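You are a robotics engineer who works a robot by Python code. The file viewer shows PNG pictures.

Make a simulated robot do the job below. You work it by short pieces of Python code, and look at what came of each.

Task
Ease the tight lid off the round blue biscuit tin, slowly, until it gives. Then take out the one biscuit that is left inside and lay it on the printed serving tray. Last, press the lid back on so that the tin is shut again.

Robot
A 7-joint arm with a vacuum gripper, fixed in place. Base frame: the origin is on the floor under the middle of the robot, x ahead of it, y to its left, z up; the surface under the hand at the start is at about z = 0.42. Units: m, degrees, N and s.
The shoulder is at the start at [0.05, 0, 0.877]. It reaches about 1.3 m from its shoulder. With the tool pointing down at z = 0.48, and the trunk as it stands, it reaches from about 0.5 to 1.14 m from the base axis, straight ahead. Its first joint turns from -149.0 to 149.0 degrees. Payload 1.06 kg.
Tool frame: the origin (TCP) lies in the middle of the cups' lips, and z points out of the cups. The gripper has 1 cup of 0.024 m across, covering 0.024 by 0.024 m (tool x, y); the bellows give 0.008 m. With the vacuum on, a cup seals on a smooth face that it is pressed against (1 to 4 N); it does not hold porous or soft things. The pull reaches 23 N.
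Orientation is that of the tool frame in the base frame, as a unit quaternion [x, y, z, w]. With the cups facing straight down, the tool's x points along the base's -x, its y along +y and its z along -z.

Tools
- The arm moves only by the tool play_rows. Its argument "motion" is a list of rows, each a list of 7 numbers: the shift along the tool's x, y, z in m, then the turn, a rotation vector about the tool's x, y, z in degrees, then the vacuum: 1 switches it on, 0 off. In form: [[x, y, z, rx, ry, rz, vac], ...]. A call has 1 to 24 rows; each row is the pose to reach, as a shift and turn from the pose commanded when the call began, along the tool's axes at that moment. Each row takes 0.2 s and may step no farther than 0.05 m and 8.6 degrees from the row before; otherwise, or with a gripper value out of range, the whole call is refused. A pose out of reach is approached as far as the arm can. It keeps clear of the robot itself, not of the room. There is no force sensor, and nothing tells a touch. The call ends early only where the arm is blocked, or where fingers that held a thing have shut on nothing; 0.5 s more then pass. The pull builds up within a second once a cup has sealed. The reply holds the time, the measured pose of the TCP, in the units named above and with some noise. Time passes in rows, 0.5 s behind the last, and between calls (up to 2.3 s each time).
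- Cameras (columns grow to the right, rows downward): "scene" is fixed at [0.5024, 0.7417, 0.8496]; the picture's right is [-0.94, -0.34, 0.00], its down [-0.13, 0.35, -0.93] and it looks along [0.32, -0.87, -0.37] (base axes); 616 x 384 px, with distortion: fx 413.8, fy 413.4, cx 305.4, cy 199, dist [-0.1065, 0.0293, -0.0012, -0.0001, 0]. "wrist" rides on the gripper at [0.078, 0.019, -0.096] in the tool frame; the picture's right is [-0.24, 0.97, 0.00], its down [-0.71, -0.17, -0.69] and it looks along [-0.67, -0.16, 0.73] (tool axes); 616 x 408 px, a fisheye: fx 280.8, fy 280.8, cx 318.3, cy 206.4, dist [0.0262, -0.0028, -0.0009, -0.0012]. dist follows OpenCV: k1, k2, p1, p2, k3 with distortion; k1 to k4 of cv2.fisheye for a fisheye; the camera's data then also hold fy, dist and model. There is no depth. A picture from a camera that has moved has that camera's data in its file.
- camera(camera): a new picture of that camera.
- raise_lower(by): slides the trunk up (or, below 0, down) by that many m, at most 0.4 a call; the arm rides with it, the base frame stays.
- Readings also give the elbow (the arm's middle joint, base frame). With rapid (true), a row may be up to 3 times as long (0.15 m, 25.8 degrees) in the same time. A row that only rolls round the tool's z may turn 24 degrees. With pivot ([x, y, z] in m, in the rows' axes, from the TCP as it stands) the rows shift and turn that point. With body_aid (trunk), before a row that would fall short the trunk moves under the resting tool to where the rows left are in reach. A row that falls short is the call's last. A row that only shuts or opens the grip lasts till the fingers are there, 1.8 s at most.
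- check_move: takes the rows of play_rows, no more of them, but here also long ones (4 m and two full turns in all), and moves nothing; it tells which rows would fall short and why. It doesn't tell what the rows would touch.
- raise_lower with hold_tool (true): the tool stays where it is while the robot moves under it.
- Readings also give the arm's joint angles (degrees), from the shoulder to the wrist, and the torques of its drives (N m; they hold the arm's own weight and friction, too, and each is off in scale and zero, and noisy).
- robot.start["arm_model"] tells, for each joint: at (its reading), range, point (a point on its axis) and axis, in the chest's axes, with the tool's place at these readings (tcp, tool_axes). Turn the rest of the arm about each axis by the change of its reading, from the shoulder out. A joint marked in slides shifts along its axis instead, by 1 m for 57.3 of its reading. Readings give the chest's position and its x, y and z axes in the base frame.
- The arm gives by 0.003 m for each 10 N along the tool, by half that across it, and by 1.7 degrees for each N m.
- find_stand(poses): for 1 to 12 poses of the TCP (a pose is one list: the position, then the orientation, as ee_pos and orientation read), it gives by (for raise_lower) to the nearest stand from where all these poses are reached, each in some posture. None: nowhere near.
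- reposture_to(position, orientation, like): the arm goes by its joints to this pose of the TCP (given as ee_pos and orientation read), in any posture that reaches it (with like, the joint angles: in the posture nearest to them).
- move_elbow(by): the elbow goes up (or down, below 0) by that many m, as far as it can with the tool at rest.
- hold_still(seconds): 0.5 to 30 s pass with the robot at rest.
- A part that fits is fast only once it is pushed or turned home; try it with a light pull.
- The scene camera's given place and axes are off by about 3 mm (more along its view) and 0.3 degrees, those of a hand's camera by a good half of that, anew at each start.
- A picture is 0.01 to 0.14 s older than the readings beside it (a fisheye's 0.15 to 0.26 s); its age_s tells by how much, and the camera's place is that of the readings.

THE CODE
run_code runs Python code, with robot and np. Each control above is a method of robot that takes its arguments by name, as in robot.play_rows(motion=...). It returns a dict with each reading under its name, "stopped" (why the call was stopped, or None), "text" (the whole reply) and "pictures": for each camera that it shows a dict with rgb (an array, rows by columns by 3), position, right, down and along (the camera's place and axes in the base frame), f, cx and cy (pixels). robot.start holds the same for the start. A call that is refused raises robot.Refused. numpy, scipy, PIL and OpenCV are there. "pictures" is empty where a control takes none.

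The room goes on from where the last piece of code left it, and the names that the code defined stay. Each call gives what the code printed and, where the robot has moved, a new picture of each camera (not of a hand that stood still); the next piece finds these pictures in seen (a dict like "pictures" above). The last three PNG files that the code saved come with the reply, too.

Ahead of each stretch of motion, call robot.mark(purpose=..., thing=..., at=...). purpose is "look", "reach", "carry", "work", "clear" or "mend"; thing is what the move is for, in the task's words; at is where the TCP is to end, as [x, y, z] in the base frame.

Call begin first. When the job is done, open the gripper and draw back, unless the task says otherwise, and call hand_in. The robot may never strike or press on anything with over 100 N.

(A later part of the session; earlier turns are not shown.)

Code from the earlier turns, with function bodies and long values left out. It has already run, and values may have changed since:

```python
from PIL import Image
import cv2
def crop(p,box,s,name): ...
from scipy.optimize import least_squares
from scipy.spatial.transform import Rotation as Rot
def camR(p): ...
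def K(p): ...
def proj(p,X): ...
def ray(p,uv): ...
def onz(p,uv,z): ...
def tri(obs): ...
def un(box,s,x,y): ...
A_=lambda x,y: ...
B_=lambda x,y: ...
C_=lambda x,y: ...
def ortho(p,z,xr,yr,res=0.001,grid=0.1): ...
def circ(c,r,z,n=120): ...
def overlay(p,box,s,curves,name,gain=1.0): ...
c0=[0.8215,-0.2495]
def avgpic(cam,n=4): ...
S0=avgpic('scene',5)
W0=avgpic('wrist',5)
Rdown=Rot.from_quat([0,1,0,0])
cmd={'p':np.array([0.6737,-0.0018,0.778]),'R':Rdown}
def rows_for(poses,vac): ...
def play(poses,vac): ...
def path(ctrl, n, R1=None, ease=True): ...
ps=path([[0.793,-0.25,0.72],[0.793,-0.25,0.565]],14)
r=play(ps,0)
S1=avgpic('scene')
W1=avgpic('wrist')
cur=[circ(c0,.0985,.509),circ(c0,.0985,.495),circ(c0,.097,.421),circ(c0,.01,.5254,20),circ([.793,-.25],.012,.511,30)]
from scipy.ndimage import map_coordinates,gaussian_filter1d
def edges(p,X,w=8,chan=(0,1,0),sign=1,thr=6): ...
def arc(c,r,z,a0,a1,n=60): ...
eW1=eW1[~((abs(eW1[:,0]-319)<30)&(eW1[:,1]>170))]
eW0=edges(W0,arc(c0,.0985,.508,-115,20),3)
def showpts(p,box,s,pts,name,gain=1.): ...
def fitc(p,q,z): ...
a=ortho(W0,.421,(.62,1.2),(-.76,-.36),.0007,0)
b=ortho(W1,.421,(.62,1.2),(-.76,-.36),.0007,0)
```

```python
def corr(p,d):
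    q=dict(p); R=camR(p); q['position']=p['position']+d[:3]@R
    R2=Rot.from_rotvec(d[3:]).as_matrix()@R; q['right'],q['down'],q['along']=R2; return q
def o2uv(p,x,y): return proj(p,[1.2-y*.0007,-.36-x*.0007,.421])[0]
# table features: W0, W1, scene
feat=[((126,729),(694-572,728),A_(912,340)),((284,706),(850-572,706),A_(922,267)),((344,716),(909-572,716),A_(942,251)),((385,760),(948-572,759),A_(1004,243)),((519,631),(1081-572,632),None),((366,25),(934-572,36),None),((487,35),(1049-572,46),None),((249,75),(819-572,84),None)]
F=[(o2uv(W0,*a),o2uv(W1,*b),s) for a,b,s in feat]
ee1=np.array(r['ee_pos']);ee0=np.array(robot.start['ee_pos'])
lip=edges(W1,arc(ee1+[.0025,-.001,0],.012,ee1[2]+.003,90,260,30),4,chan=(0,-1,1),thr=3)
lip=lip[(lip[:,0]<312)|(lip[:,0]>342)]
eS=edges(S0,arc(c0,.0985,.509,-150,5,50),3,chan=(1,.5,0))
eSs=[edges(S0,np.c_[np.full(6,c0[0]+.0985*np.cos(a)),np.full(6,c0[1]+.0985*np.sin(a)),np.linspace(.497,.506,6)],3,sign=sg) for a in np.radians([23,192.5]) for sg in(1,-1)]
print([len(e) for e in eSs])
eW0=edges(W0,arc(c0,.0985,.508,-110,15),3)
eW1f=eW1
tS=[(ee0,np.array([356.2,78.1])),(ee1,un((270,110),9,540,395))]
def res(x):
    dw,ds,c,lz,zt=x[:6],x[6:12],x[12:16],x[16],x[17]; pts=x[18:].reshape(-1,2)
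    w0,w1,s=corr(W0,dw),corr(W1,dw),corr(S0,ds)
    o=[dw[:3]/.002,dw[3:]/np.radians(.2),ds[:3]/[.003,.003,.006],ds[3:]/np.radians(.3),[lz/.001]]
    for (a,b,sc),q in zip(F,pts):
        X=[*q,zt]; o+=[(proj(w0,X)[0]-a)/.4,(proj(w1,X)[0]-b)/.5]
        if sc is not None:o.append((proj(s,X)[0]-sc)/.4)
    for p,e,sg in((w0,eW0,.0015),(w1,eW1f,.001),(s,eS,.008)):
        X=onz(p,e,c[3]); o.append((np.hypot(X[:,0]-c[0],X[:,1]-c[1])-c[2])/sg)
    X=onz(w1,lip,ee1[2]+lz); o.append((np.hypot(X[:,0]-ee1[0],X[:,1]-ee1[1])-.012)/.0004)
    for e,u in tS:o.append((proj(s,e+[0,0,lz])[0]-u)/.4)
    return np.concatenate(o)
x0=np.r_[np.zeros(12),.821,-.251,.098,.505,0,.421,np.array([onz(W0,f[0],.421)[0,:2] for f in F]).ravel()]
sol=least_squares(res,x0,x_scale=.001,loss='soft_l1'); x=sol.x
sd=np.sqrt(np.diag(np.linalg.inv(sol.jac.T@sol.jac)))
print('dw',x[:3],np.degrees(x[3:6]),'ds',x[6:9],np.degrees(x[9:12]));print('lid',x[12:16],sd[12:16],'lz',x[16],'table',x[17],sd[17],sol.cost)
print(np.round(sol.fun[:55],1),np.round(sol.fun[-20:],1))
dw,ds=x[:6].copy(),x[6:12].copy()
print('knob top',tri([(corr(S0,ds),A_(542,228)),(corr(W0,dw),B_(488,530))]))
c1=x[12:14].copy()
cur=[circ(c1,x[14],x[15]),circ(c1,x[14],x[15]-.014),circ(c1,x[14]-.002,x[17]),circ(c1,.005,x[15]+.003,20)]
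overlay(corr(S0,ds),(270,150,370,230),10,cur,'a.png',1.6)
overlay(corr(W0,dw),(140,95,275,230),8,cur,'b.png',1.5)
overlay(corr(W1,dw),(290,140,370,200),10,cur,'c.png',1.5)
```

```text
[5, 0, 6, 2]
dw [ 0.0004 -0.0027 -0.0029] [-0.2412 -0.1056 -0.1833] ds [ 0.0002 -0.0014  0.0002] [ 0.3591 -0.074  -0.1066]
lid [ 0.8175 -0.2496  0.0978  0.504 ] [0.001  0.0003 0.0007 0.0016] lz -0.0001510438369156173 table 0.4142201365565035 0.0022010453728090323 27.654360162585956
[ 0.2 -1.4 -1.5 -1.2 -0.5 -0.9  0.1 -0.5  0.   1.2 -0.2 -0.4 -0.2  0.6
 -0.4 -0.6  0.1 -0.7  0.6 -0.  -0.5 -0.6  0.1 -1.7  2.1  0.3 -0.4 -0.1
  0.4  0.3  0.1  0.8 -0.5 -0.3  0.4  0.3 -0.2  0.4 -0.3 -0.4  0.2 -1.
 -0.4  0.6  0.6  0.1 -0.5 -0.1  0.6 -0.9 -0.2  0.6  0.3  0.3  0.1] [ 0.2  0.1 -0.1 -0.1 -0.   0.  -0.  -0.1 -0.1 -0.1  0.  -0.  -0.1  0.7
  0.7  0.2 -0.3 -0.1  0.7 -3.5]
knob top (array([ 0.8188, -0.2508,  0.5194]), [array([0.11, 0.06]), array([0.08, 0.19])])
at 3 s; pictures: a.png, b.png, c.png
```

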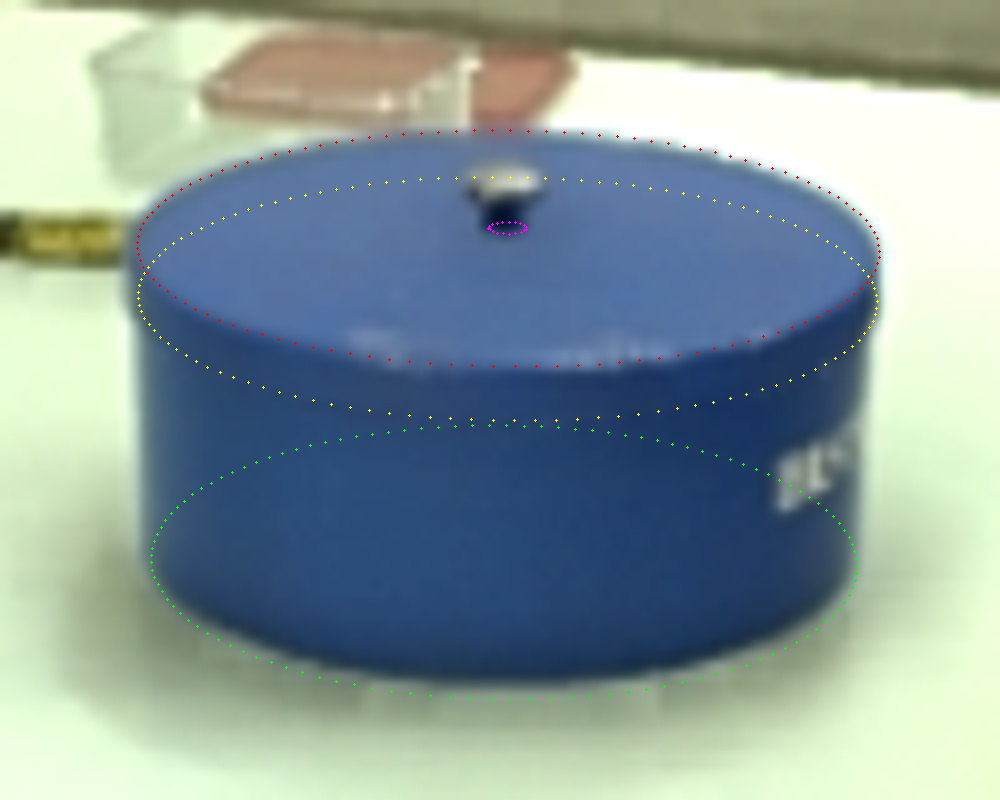

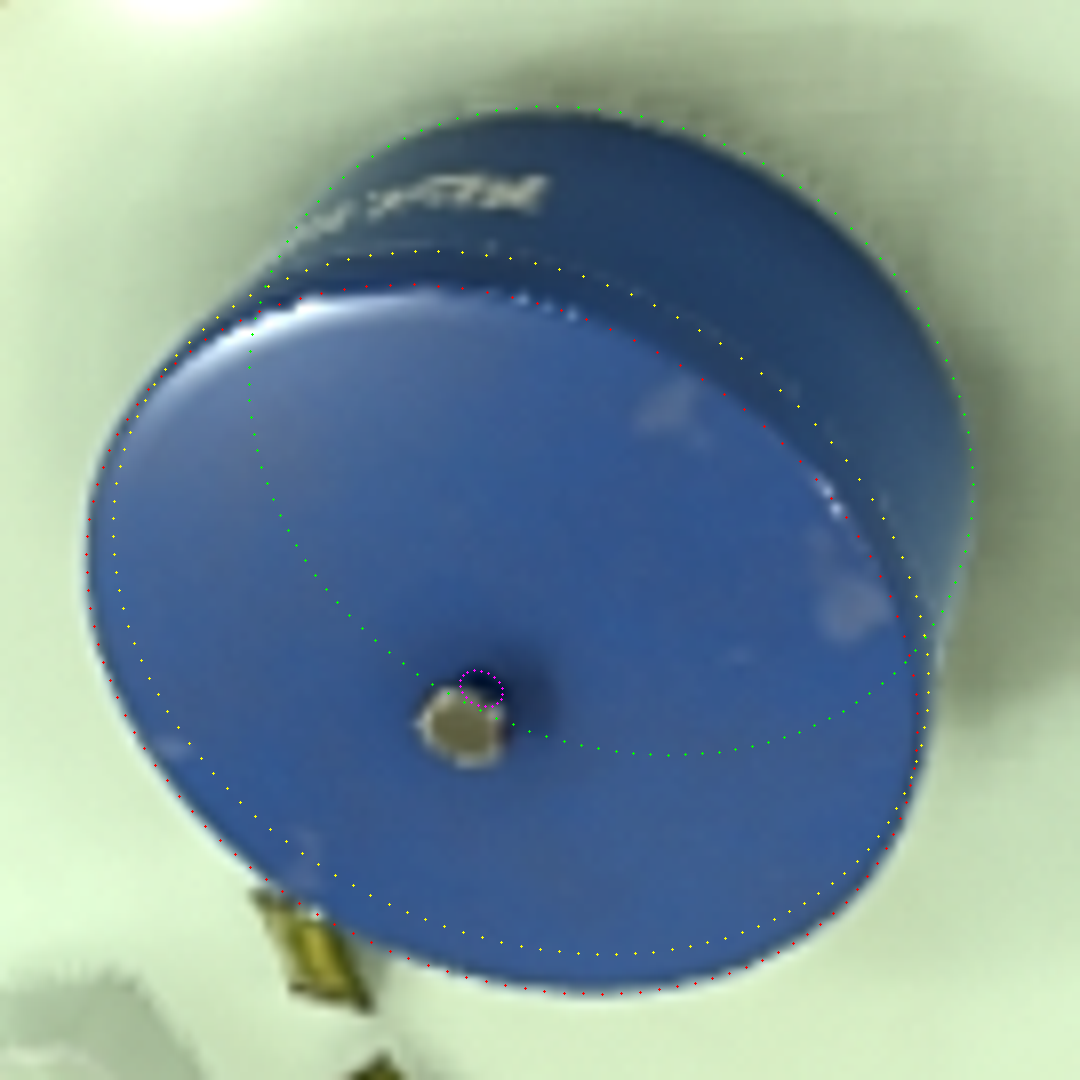

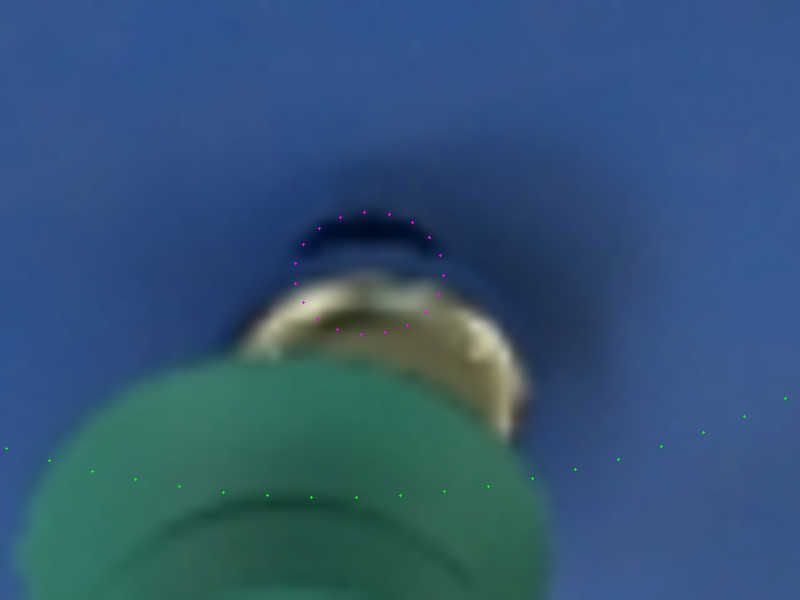

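```python
G=np.array([0.7915,-0.2503])
robot.mark(purpose="reach",thing="lid of the round blue biscuit tin",at=[*G,0.502])
ps=path([[*G,0.53],[*G,0.502]],8)
r=play(ps,[0]*5+[1]*3); print(r['text'])
S2=avgpic('scene');W2=avgpic('wrist')
def lidfit(W,c,z,rad=.0978,w=8,a0=-170,a1=170):
    p=corr(W,dw); e=edges(p,arc(c,rad,z,a0,a1,160),w); e=e[~((abs(e[:,0]-315)<85)&(e[:,1]>170))]; return p,e
p,eW2=lidfit(W2,c1,.504)
for z in(.502,.504,.506,.508): print(z,fitc(p,eW2,z),fitc(corr(W1,dw),eW1,z))
crop(S2,(270,120,370,230),9,'a.png');crop(W2,(250,140,390,290),6,'b.png')
```

```text
cmd [ 0.7915 -0.2503  0.502 ] ee [0.7922, -0.2502, 0.5087] [0.0, 1.0, -0.001, 0.002] tq [-0.69, -7.75, 0.37, 3.29, -0.23, 0.25, 0.01] stopped None t 5.0
time_s: 5.0
ee_pos: [0.7922, -0.2502, 0.5087]
orientation: [0.0, 1.0, -0.001, 0.002]
joint angles: [18.6, 77.3, 9.1, 9.3, 0.0, -77.2, -18.7]
joint torques: [-0.69, -7.75, 0.37, 3.29, -0.23, 0.25, 0.01]
elbow: [0.6988, -0.2177, 0.7233]
joints allow a turn about the tool's z of: [190.0, -150.0]
trunk travel left (down, up): [-0.372, 0.338]
chest position: [-0.0014, -0.0003, 0.8768]
chest axes: [[1.0, 0.0, 0.0012], [0.0, 1.0, -0.0004], [-0.0012, 0.0004, 1.0]]
0.502 (array([ 0.8213, -0.2507,  0.1001]), np.float64(0.0006824460005521639)) (array([ 0.8189, -0.2498,  0.0991]), np.float64(0.0001584513189176431))
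0.504 (array([ 0.8191, -0.2503,  0.0981]), np.float64(0.000669166292351062)) (array([ 0.8176, -0.2496,  0.0978]), np.float64(0.000156457851985124))
0.506 (array([ 0.817 , -0.2499,  0.0962]), np.float64(0.0006558869360342149)) (array([ 0.8162, -0.2493,  0.0966]), np.float64(0.00015446455903787623))
0.508 (array([ 0.8148, -0.2495,  0.0942]), np.float64(0.0006426079272935253)) (array([ 0.8149, -0.2491,  0.0953]), np.float64(0.0001524714382851837))
at 5 s; pictures: scene, wrist, a.png, b.png
```

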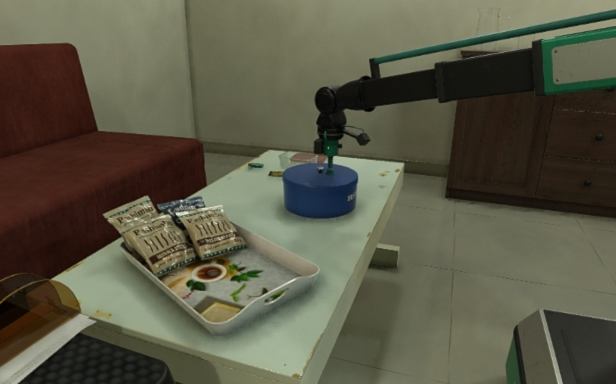

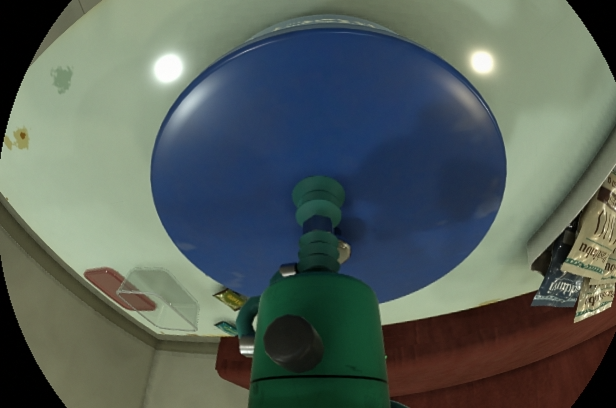

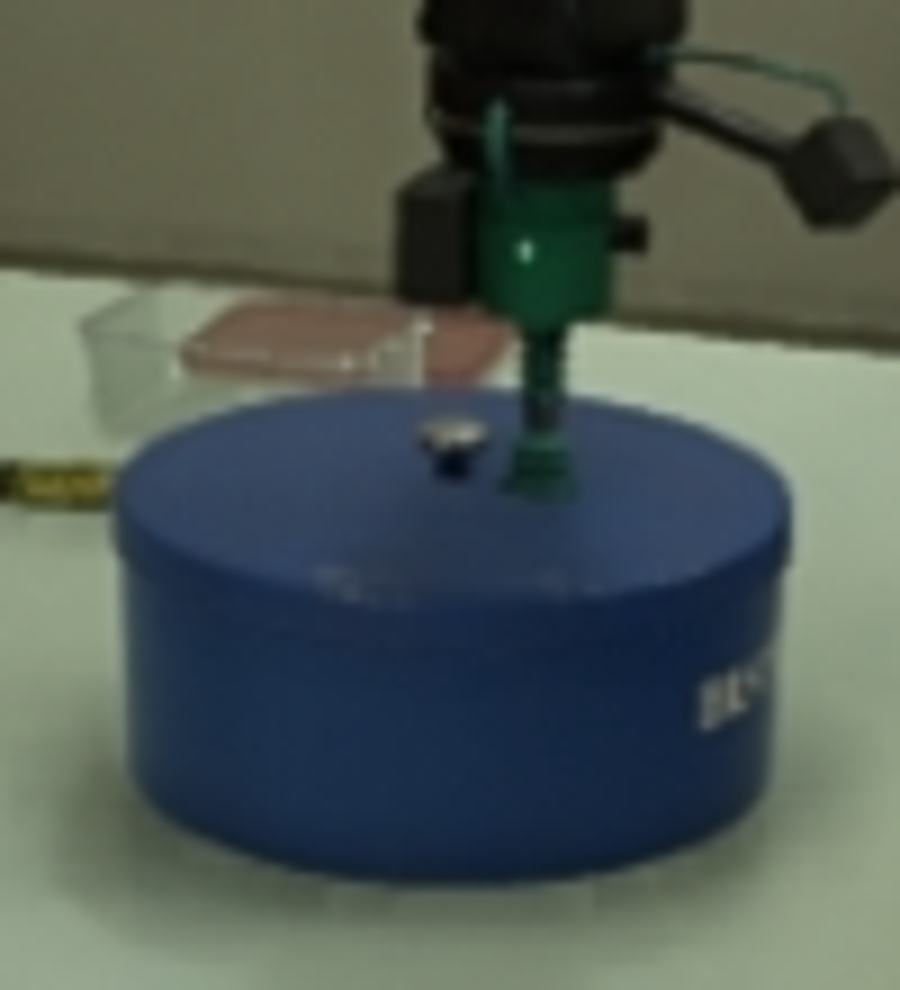

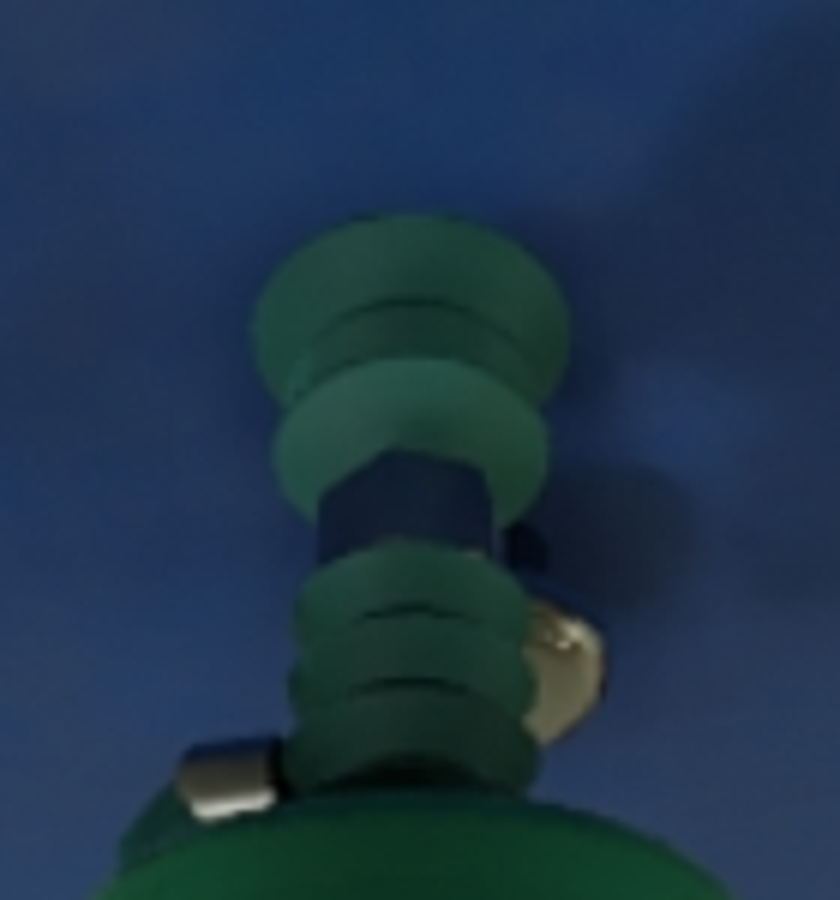

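```python
robot.mark(purpose="work",thing="tight lid of the round blue biscuit tin",at=[*G,0.535])
zs=[.504,.506,.5075,.5085]+list(np.linspace(.509,.517,20))
r=play([(np.array([*G,z]),Rdown) for z in zs],1); print(r['text'])
S3=avgpic('scene');W3=avgpic('wrist')
def side(ps_,box,s,name,gain=1.):
    ims=[np.array(Image.fromarray(np.clip(p['rgb']*float(gain),0,255).astype(np.uint8)).crop(box).resize(((box[2]-box[0])*s,(box[3]-box[1])*s),Image.BICUBIC)) for p in ps_]
    Image.fromarray(np.hstack(ims)).save(name)
side([S2,S3],(275,135,365,230),8,'a.png',1.6)
p,eW3=lidfit(W3,c1,r['ee_pos'][2]-.004)
for z in(.504,.508,.512): print(z,fitc(p,eW3,z))
```

```text
cmd [ 0.7915 -0.2503  0.517 ] ee [0.7917, -0.25, 0.5166] [0.0, 1.0, 0.0, -0.002] tq [-0.49, 8.43, -4.73, -1.65, -0.15, 0.22, 0.06] stopped None t 10.0
time_s: 10.0
ee_pos: [0.7917, -0.25, 0.5166]
orientation: [0.0, 1.0, 0.0, -0.002]
joint angles: [18.7, 78.0, 9.1, 9.3, -0.1, -78.2, -18.7]
joint torques: [-0.49, 8.43, -4.73, -1.65, -0.15, 0.22, 0.06]
elbow: [0.6986, -0.2209, 0.7305]
joints allow a turn about the tool's z of: [190.0, -150.0]
trunk travel left (down, up): [-0.372, 0.338]
chest position: [0.0002, -0.0003, 0.8763]
chest axes: [[1.0, 0.0, -0.0003], [0.0, 1.0, 0.0001], [0.0003, -0.0001, 1.0]]
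0.504 (array([ 0.8234, -0.2517,  0.1027]), np.float64(0.0019900027270422743))
0.508 (array([ 0.8193, -0.2509,  0.0989]), np.float64(0.0019171510941359995))
0.512 (array([ 0.8151, -0.2502,  0.0952]), np.float64(0.0018442994120660252))
at 10 s; pictures: scene, wrist, a.png
```

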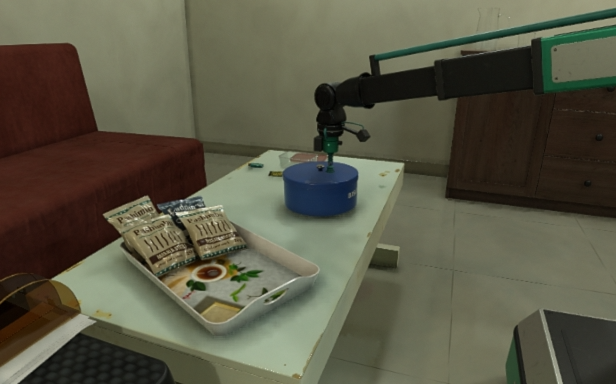

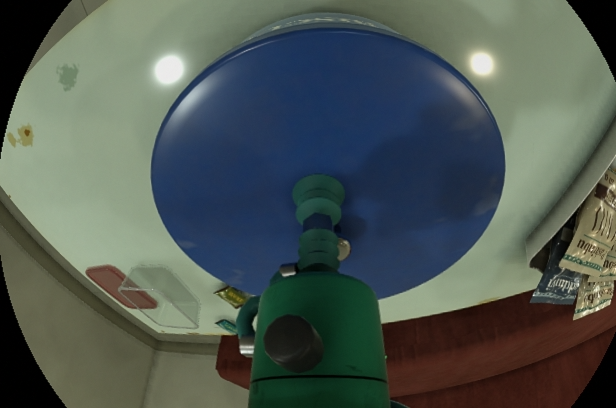

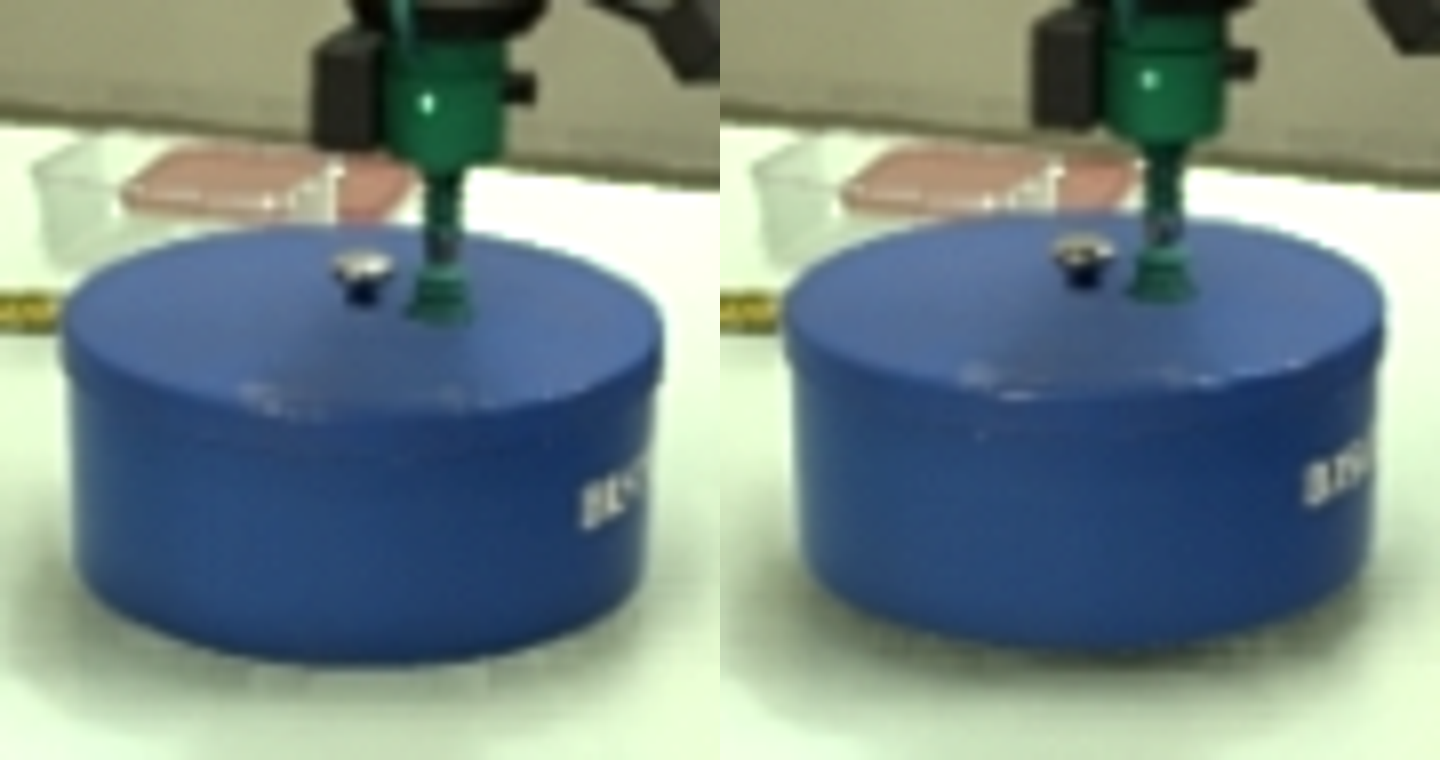

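```python
r=robot.hold_still(seconds=3); print(r['text'])
S4=avgpic('scene');W4=avgpic('wrist')
side([S3,S4],(275,135,365,230),8,'a.png',1.6)
side([W2,W3,W4],(230,0,410,60),3,'b.png',1.4)
```

```text
time_s: 13.0
ee_pos: [0.7916, -0.25, 0.5165]
orientation: [0.0, 1.0, 0.0, -0.003]
joint angles: [18.7, 78.0, 9.1, 9.3, -0.1, -78.2, -18.7]
joint torques: [-0.51, 9.06, -4.57, -1.11, -0.19, 0.27, 0.1]
elbow: [0.6986, -0.2209, 0.7305]
trunk travel left (down, up): [-0.372, 0.338]
chest position: [0.0002, -0.0004, 0.8763]
chest axes: [[1.0, 0.0, -0.0003], [0.0, 1.0, 0.0001], [0.0003, -0.0001, 1.0]]
at 13 s; pictures: scene, wrist, a.png, b.png
```

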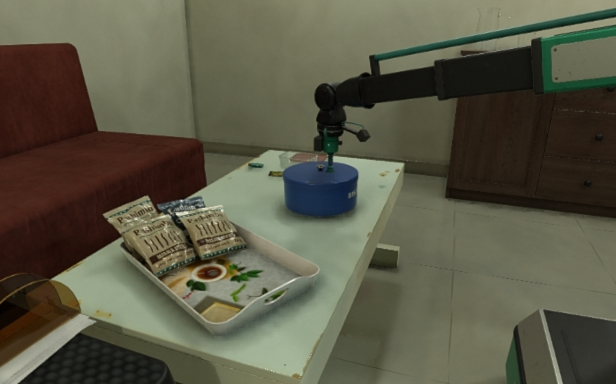

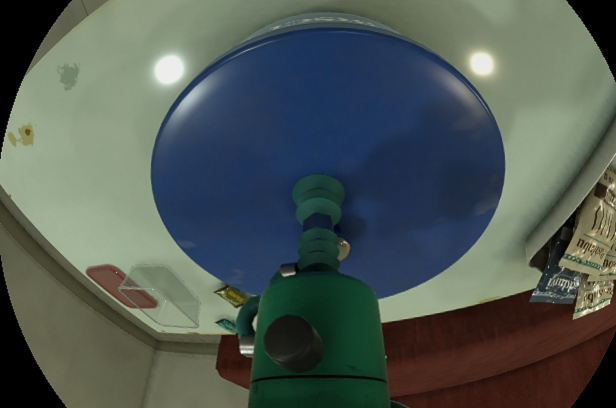

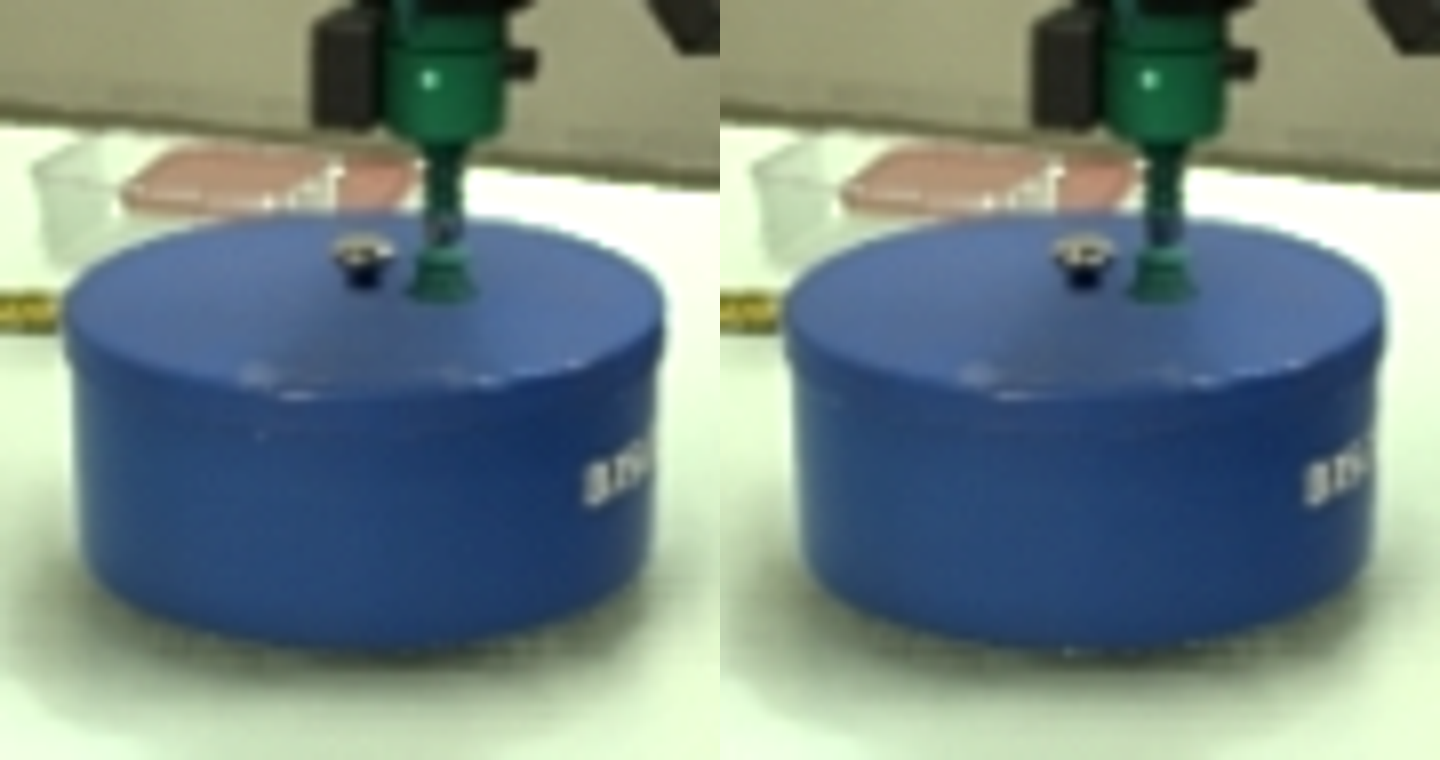

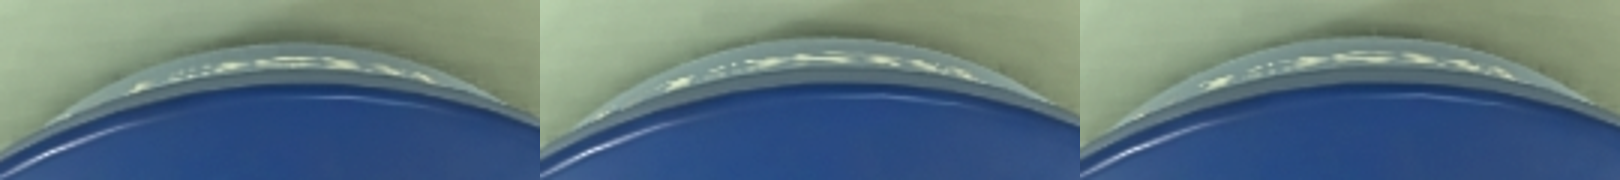

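```python
def ring(q,rad,dz=0,a0=0,a1=360,n=160):
    R=Rot.from_rotvec([q[3],q[4],0]); t=np.radians(np.linspace(a0,a1,n))
    return np.array(q[:3])+R.apply(np.c_[rad*np.cos(t),rad*np.sin(t),np.full(n,dz)])
def planepts(p,e,q,dz=0):
    R=Rot.from_rotvec([q[3],q[4],0]); nrm=R.apply([0,0,1]); d=ray(p,e); o=np.array(q[:3])+dz*nrm
    X=p['position']+d*(((o-p['position'])@nrm)/(d@nrm))[:,None]; return R.inv().apply(X-o)
RL=.0978
def lidpose(W,q0,w=8,show=None):
    p=corr(W,dw); q=np.array(q0,float)
    for ww in (w,3):
        e=edges(p,ring(q,RL,0,-135,135,200),ww); e=e[~((e[:,0]>232)&(e[:,0]<388)&(e[:,1]>200))]
        s=least_squares(lambda q:np.linalg.norm(planepts(p,e,q)[:,:2],axis=1)-RL,q,loss='cauchy',f_scale=.0003,x_scale=[.001]*3+[.01]*2); q=s.x
    if show: showpts(p,(120,0,540,330),3,e,show,1.3)
    print('lid',q[:3],'tilt',np.degrees(q[3:]),'res',np.median(abs(s.fun)),len(e)); return q
q1=lidpose(W1,[*c1,.504,0,0]);q2=lidpose(W2,[*c1,.504,0,0]);q3=lidpose(W3,[*c1,.510,0,0.03]);q4=lidpose(W4,q3,show='a.png')
def flow(A,B,pts,win=9):
    g=lambda p:cv2.resize(cv2.cvtColor(p['rgb'],cv2.COLOR_RGB2GRAY),None,fx=3,fy=3,interpolation=cv2.INTER_CUBIC)
    p0=(np.array(pts,np.float32)*3+1).reshape(-1,1,2); p1,st,er=cv2.calcOpticalFlowPyrLK(g(A),g(B),p0,None,winSize=(win*3,win*3),maxLevel=1)
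    return ((p1-p0)/3).reshape(-1,2)
pts=[(320,168),(350,197),(320,217),(292,212),(348,213)]
print(flow(S2,S3,pts),flow(S3,S4,pts))
```

```text
lid [ 0.8177 -0.2497  0.5041] tilt [0.0822 0.1481] res 5.7659758219988366e-05 130
lid [ 0.8187 -0.2506  0.5041] tilt [ 0.1557 -0.3123] res 6.363635259429984e-05 142
lid [ 0.8189 -0.2506  0.5097] tilt [0.1087 1.2142] res 5.06109650349057e-05 141
lid [ 0.8189 -0.2506  0.5094] tilt [0.0855 1.3058] res 5.410534677208201e-05 141
[[ 0.4435 -2.2628]
 [ 0.8044 -2.846 ]
 [ 5.0132  0.3733]
 [21.6771  5.0332]
 [-1.1759  0.8344]] [[ 0.0041  0.1174]
 [ 0.004   0.0134]
 [ 0.2161  0.0007]
 [ 0.065  -0.0438]
 [ 0.0602 -0.0164]]
at 13 s; pictures: a.png
```

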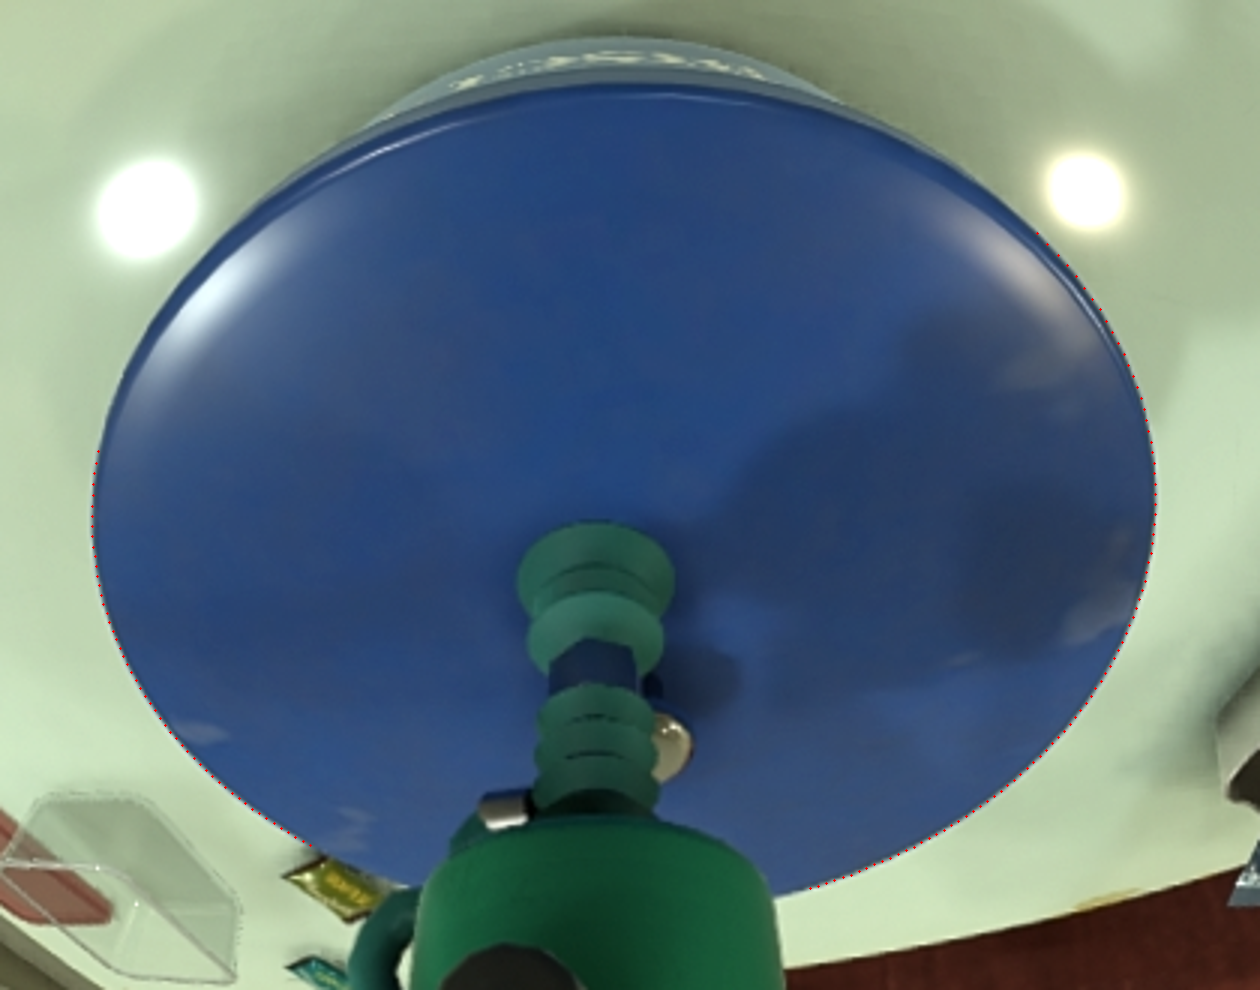

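```python
r=robot.hold_still(seconds=12); print(r['text'])
S5=avgpic('scene');W5=avgpic('wrist')
q5=lidpose(W5,q4);print(flow(S4,S5,pts))
side([S4,S5],(275,135,365,230),8,'a.png',1.6)
side([W2,W4,W5],(230,0,410,60),3,'b.png',1.4)
```

```text
time_s: 25.0
ee_pos: [0.7916, -0.25, 0.5165]
orientation: [0.0, 1.0, 0.0, -0.003]
joint angles: [18.7, 78.0, 9.1, 9.3, -0.1, -78.2, -18.7]
joint torques: [-0.22, 8.71, -5.11, -1.99, -0.15, 0.26, 0.09]
elbow: [0.6986, -0.2209, 0.7305]
trunk travel left (down, up): [-0.372, 0.338]
chest position: [0.0002, -0.0004, 0.8763]
chest axes: [[1.0, 0.0, -0.0003], [0.0, 1.0, 0.0001], [0.0003, -0.0001, 1.0]]
lid [ 0.8186 -0.2506  0.5092] tilt [0.0832 1.7141] res 4.7500475661432784e-05 141
[[ 0.0881 -0.0106]
 [ 0.0356 -0.0836]
 [-0.6976  0.0011]
 [ 0.1818 -0.1218]
 [ 0.3514  0.0526]]
at 25 s; pictures: scene, wrist, a.png, b.png
```

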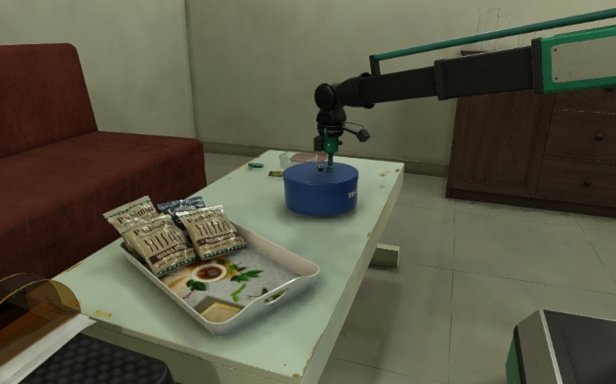

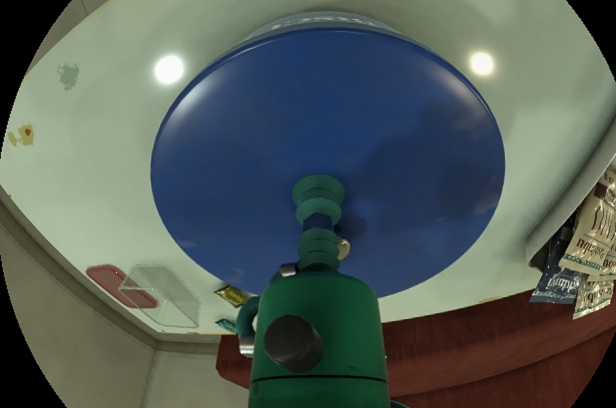

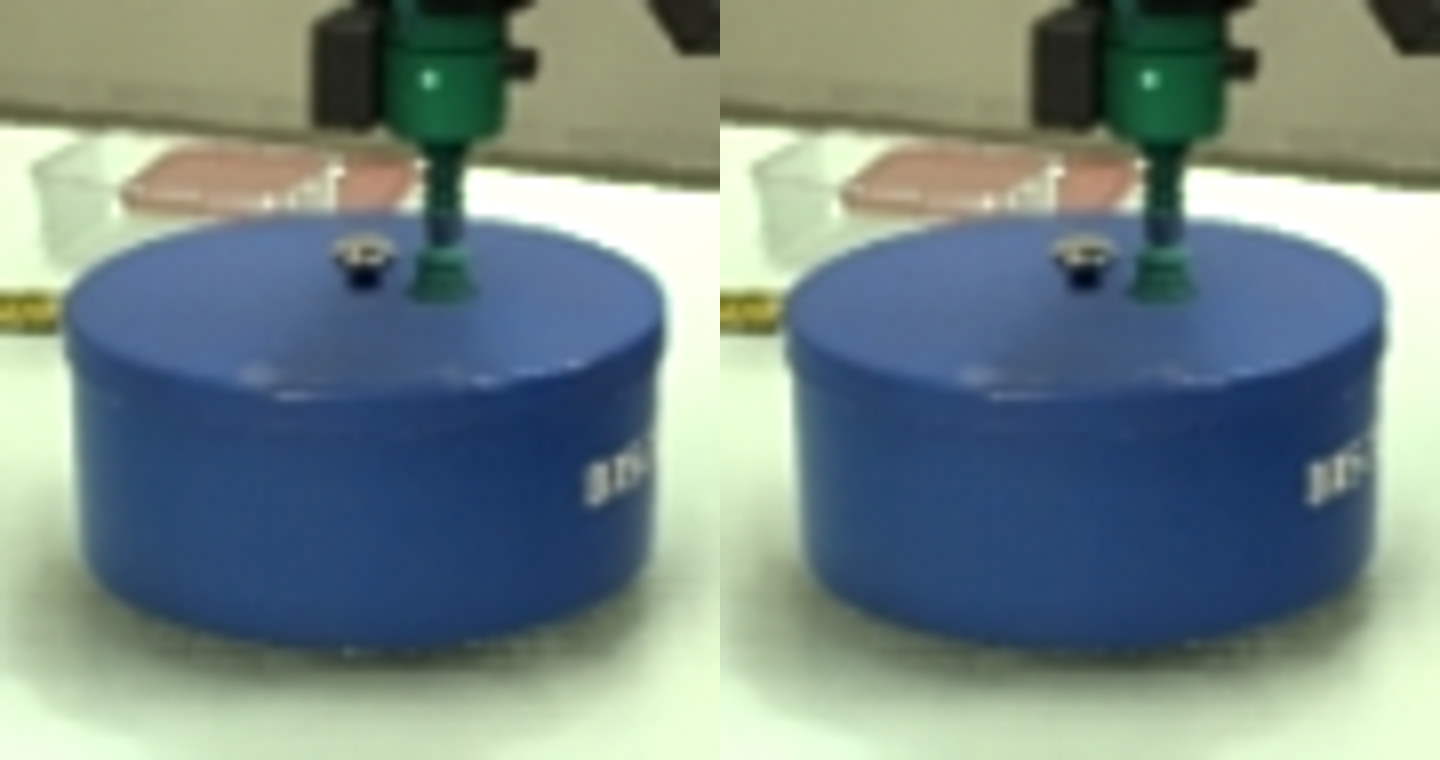

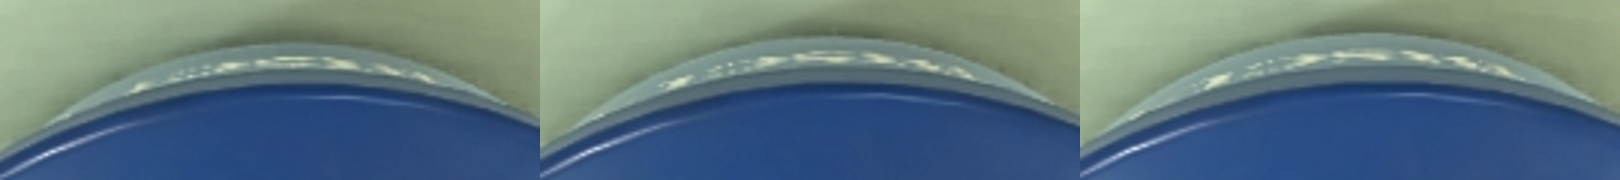

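```python
def tiltR(rx,ry,rz=0): return Rot.from_rotvec([rx,ry,0],degrees=True)*Rot.from_rotvec([0,0,rz],degrees=True)*Rdown
def tooltilt(r): return (Rot.from_quat(r['orientation'])*Rdown.inv()).as_rotvec(degrees=True)
robot.mark(purpose="work",thing="tight lid of the round blue biscuit tin",at=[0.7885,G[1],0.517])
r=play(path([[0.7885,G[1],0.517]],12,tiltR(0,4.5)),1); print(tooltilt(r))
S6=avgpic('scene');W6=avgpic('wrist')
q6=lidpose(W6,q5+[-.003,0,0,0,.02]);print(flow(S5,S6,pts[:2]))
side([S5,S6],(275,135,365,230),8,'a.png',1.6)
side([W2,W5,W6],(230,0,410,60),3,'b.png',1.4)
```

```text
cmd [ 0.7885 -0.2503  0.517 ] ee [0.789, -0.2509, 0.5182] [0.0, 0.999, 0.001, -0.038] tq [0.15, 7.09, -5.63, -2.21, -0.18, -0.13, 0.02] stopped None t 27.7
[0.1147 4.3567 0.    ]
lid [ 0.815  -0.2504  0.5092] tilt [-0.0163  3.7213] res 5.900345631492526e-05 144
[[ 0.805  -0.0706]
 [ 1.3619 -0.995 ]]
at 28 s; pictures: scene, wrist, a.png, b.png
```

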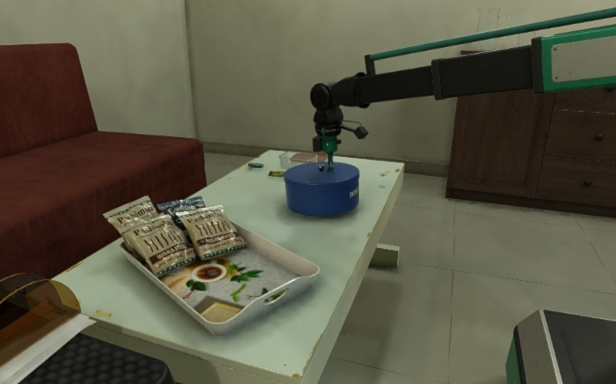

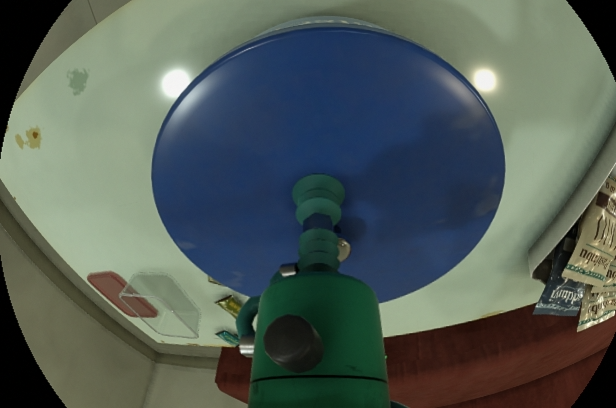

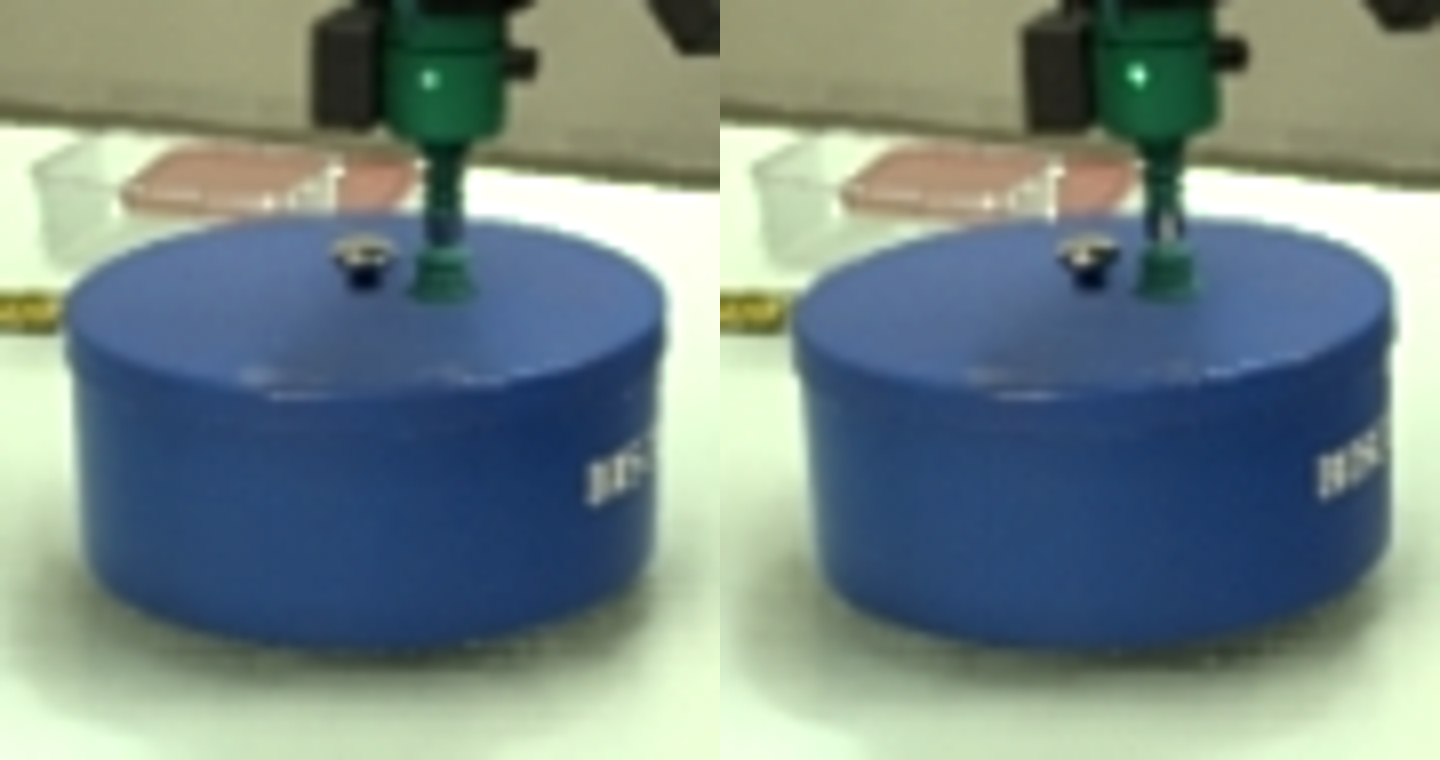

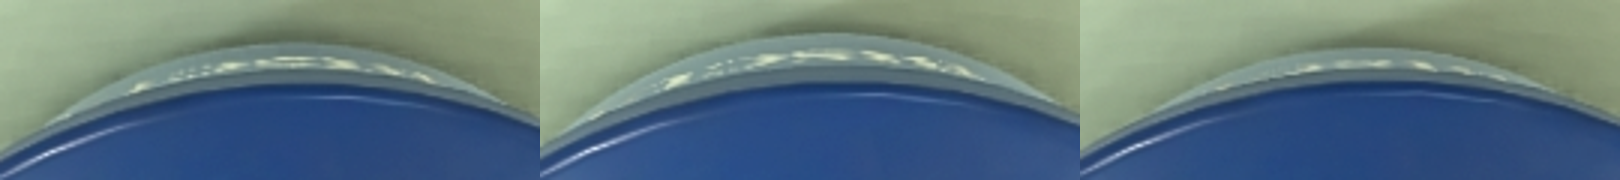

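```python
robot.mark(purpose="work",thing="tight lid of the round blue biscuit tin",at=[0.7855,G[1],0.517])
r=play(path([[0.7855,G[1],0.517]],10,tiltR(0,7.5)),1); print(tooltilt(r))
S7=avgpic('scene');W7=avgpic('wrist')
q7=lidpose(W7,q6+[-.003,0,0,0,.0]);print(flow(S6,S7,pts[:2]))
side([S6,S7],(275,135,365,230),8,'a.png',1.6)
side([W2,W6,W7],(230,0,410,60),3,'b.png',1.4)
```

```text
cmd [ 0.7855 -0.2503  0.517 ] ee [0.7856, -0.2509, 0.5167] [0.001, 0.998, -0.001, -0.063] tq [-0.57, 6.91, -4.85, -1.67, -0.26, 0.21, 0.08] stopped None t 29.8
[-0.1147  7.2241 -0.1147]
lid [ 0.8131 -0.2499  0.5079] tilt [-0.003   3.4093] res 4.812563679280901e-05 143
[[0.8309 0.3293]
 [0.7934 0.459 ]]
at 30 s; pictures: scene, wrist, a.png, b.png
```

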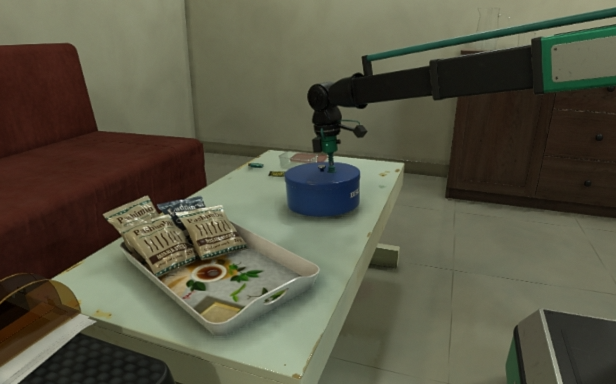

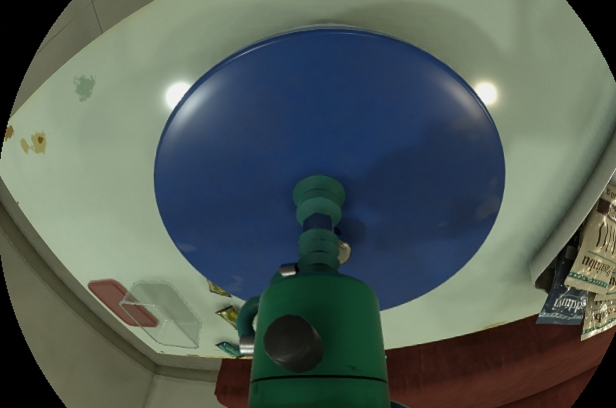

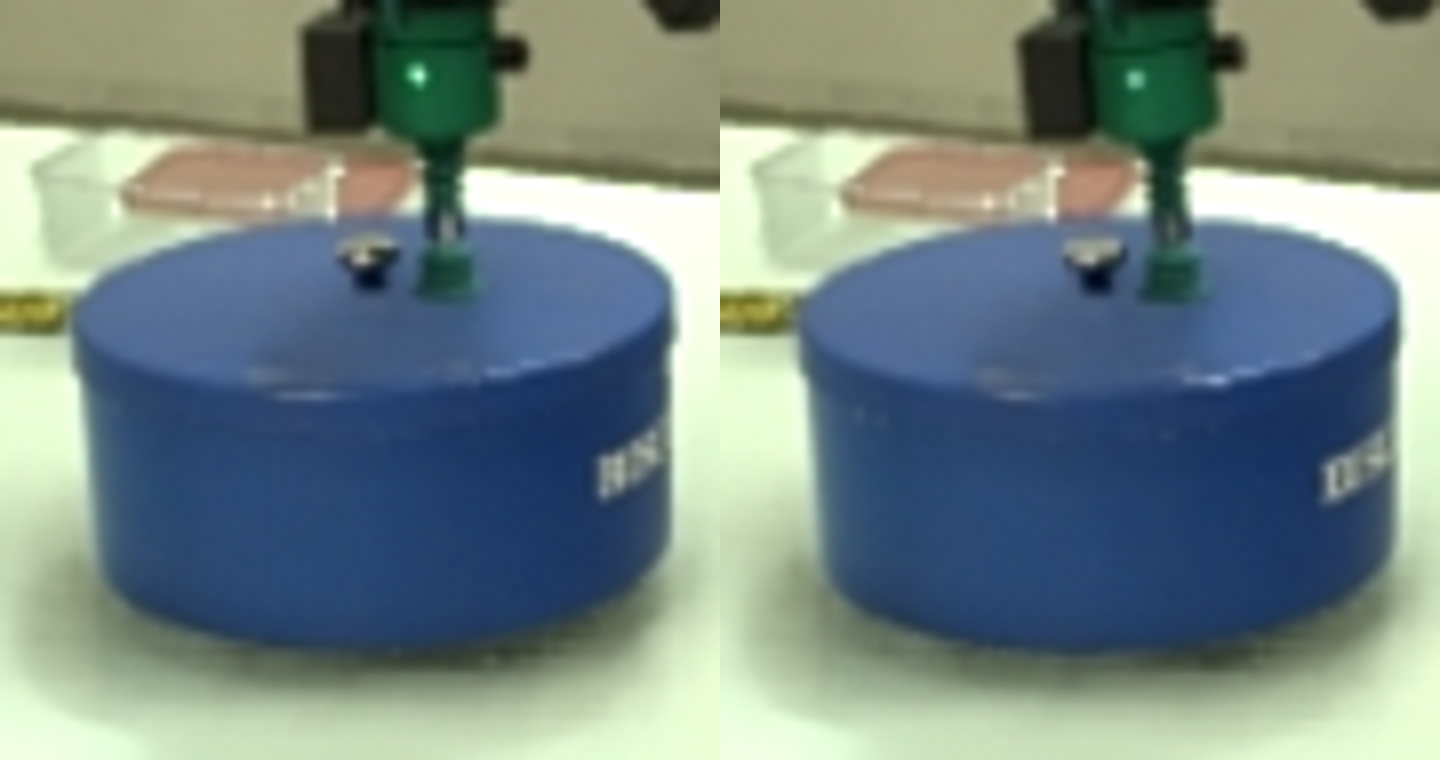

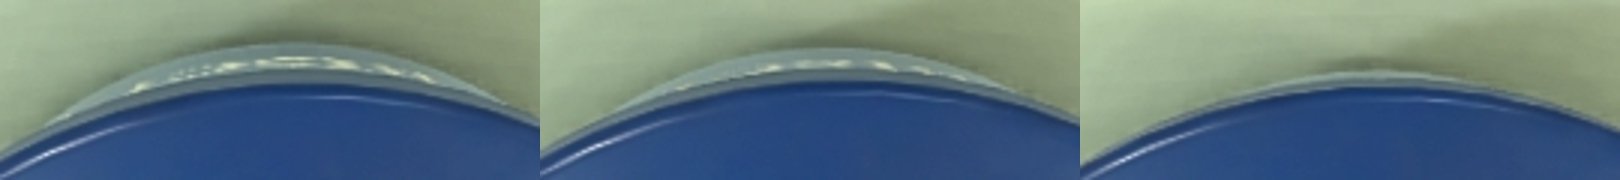

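```python
robot.mark(purpose="work",thing="tight lid of the round blue biscuit tin",at=[0.7815,G[1],0.5145])
r=play(path([[0.7815,G[1],0.5145]],10,tiltR(0,10)),1); print(tooltilt(r))
S8=avgpic('scene');W8=avgpic('wrist')
q8=lidpose(W8,q7+[-.004,0,-.002,0,-.02]);print(flow(S7,S8,pts[:2]))
side([S7,S8],(275,135,365,230),8,'a.png',1.6)
side([W2,W5,W8],(270,160,370,280),5,'b.png',1.6)
```

```text
cmd [ 0.7815 -0.2503  0.5145] ee [0.7825, -0.2501, 0.5149] [0.0, 0.997, 0.0, -0.082] tq [-0.34, 7.4, -4.62, -1.13, -0.17, 0.32, 0.09] stopped None t 31.9
[0.     9.4036 0.    ]
lid [ 0.8097 -0.2503  0.507 ] tilt [0.1917 2.3882] res 5.483217293547615e-05 145
[[0.9688 0.4601]
 [0.9529 1.0611]]
at 32 s; pictures: scene, wrist, a.png, b.png
```

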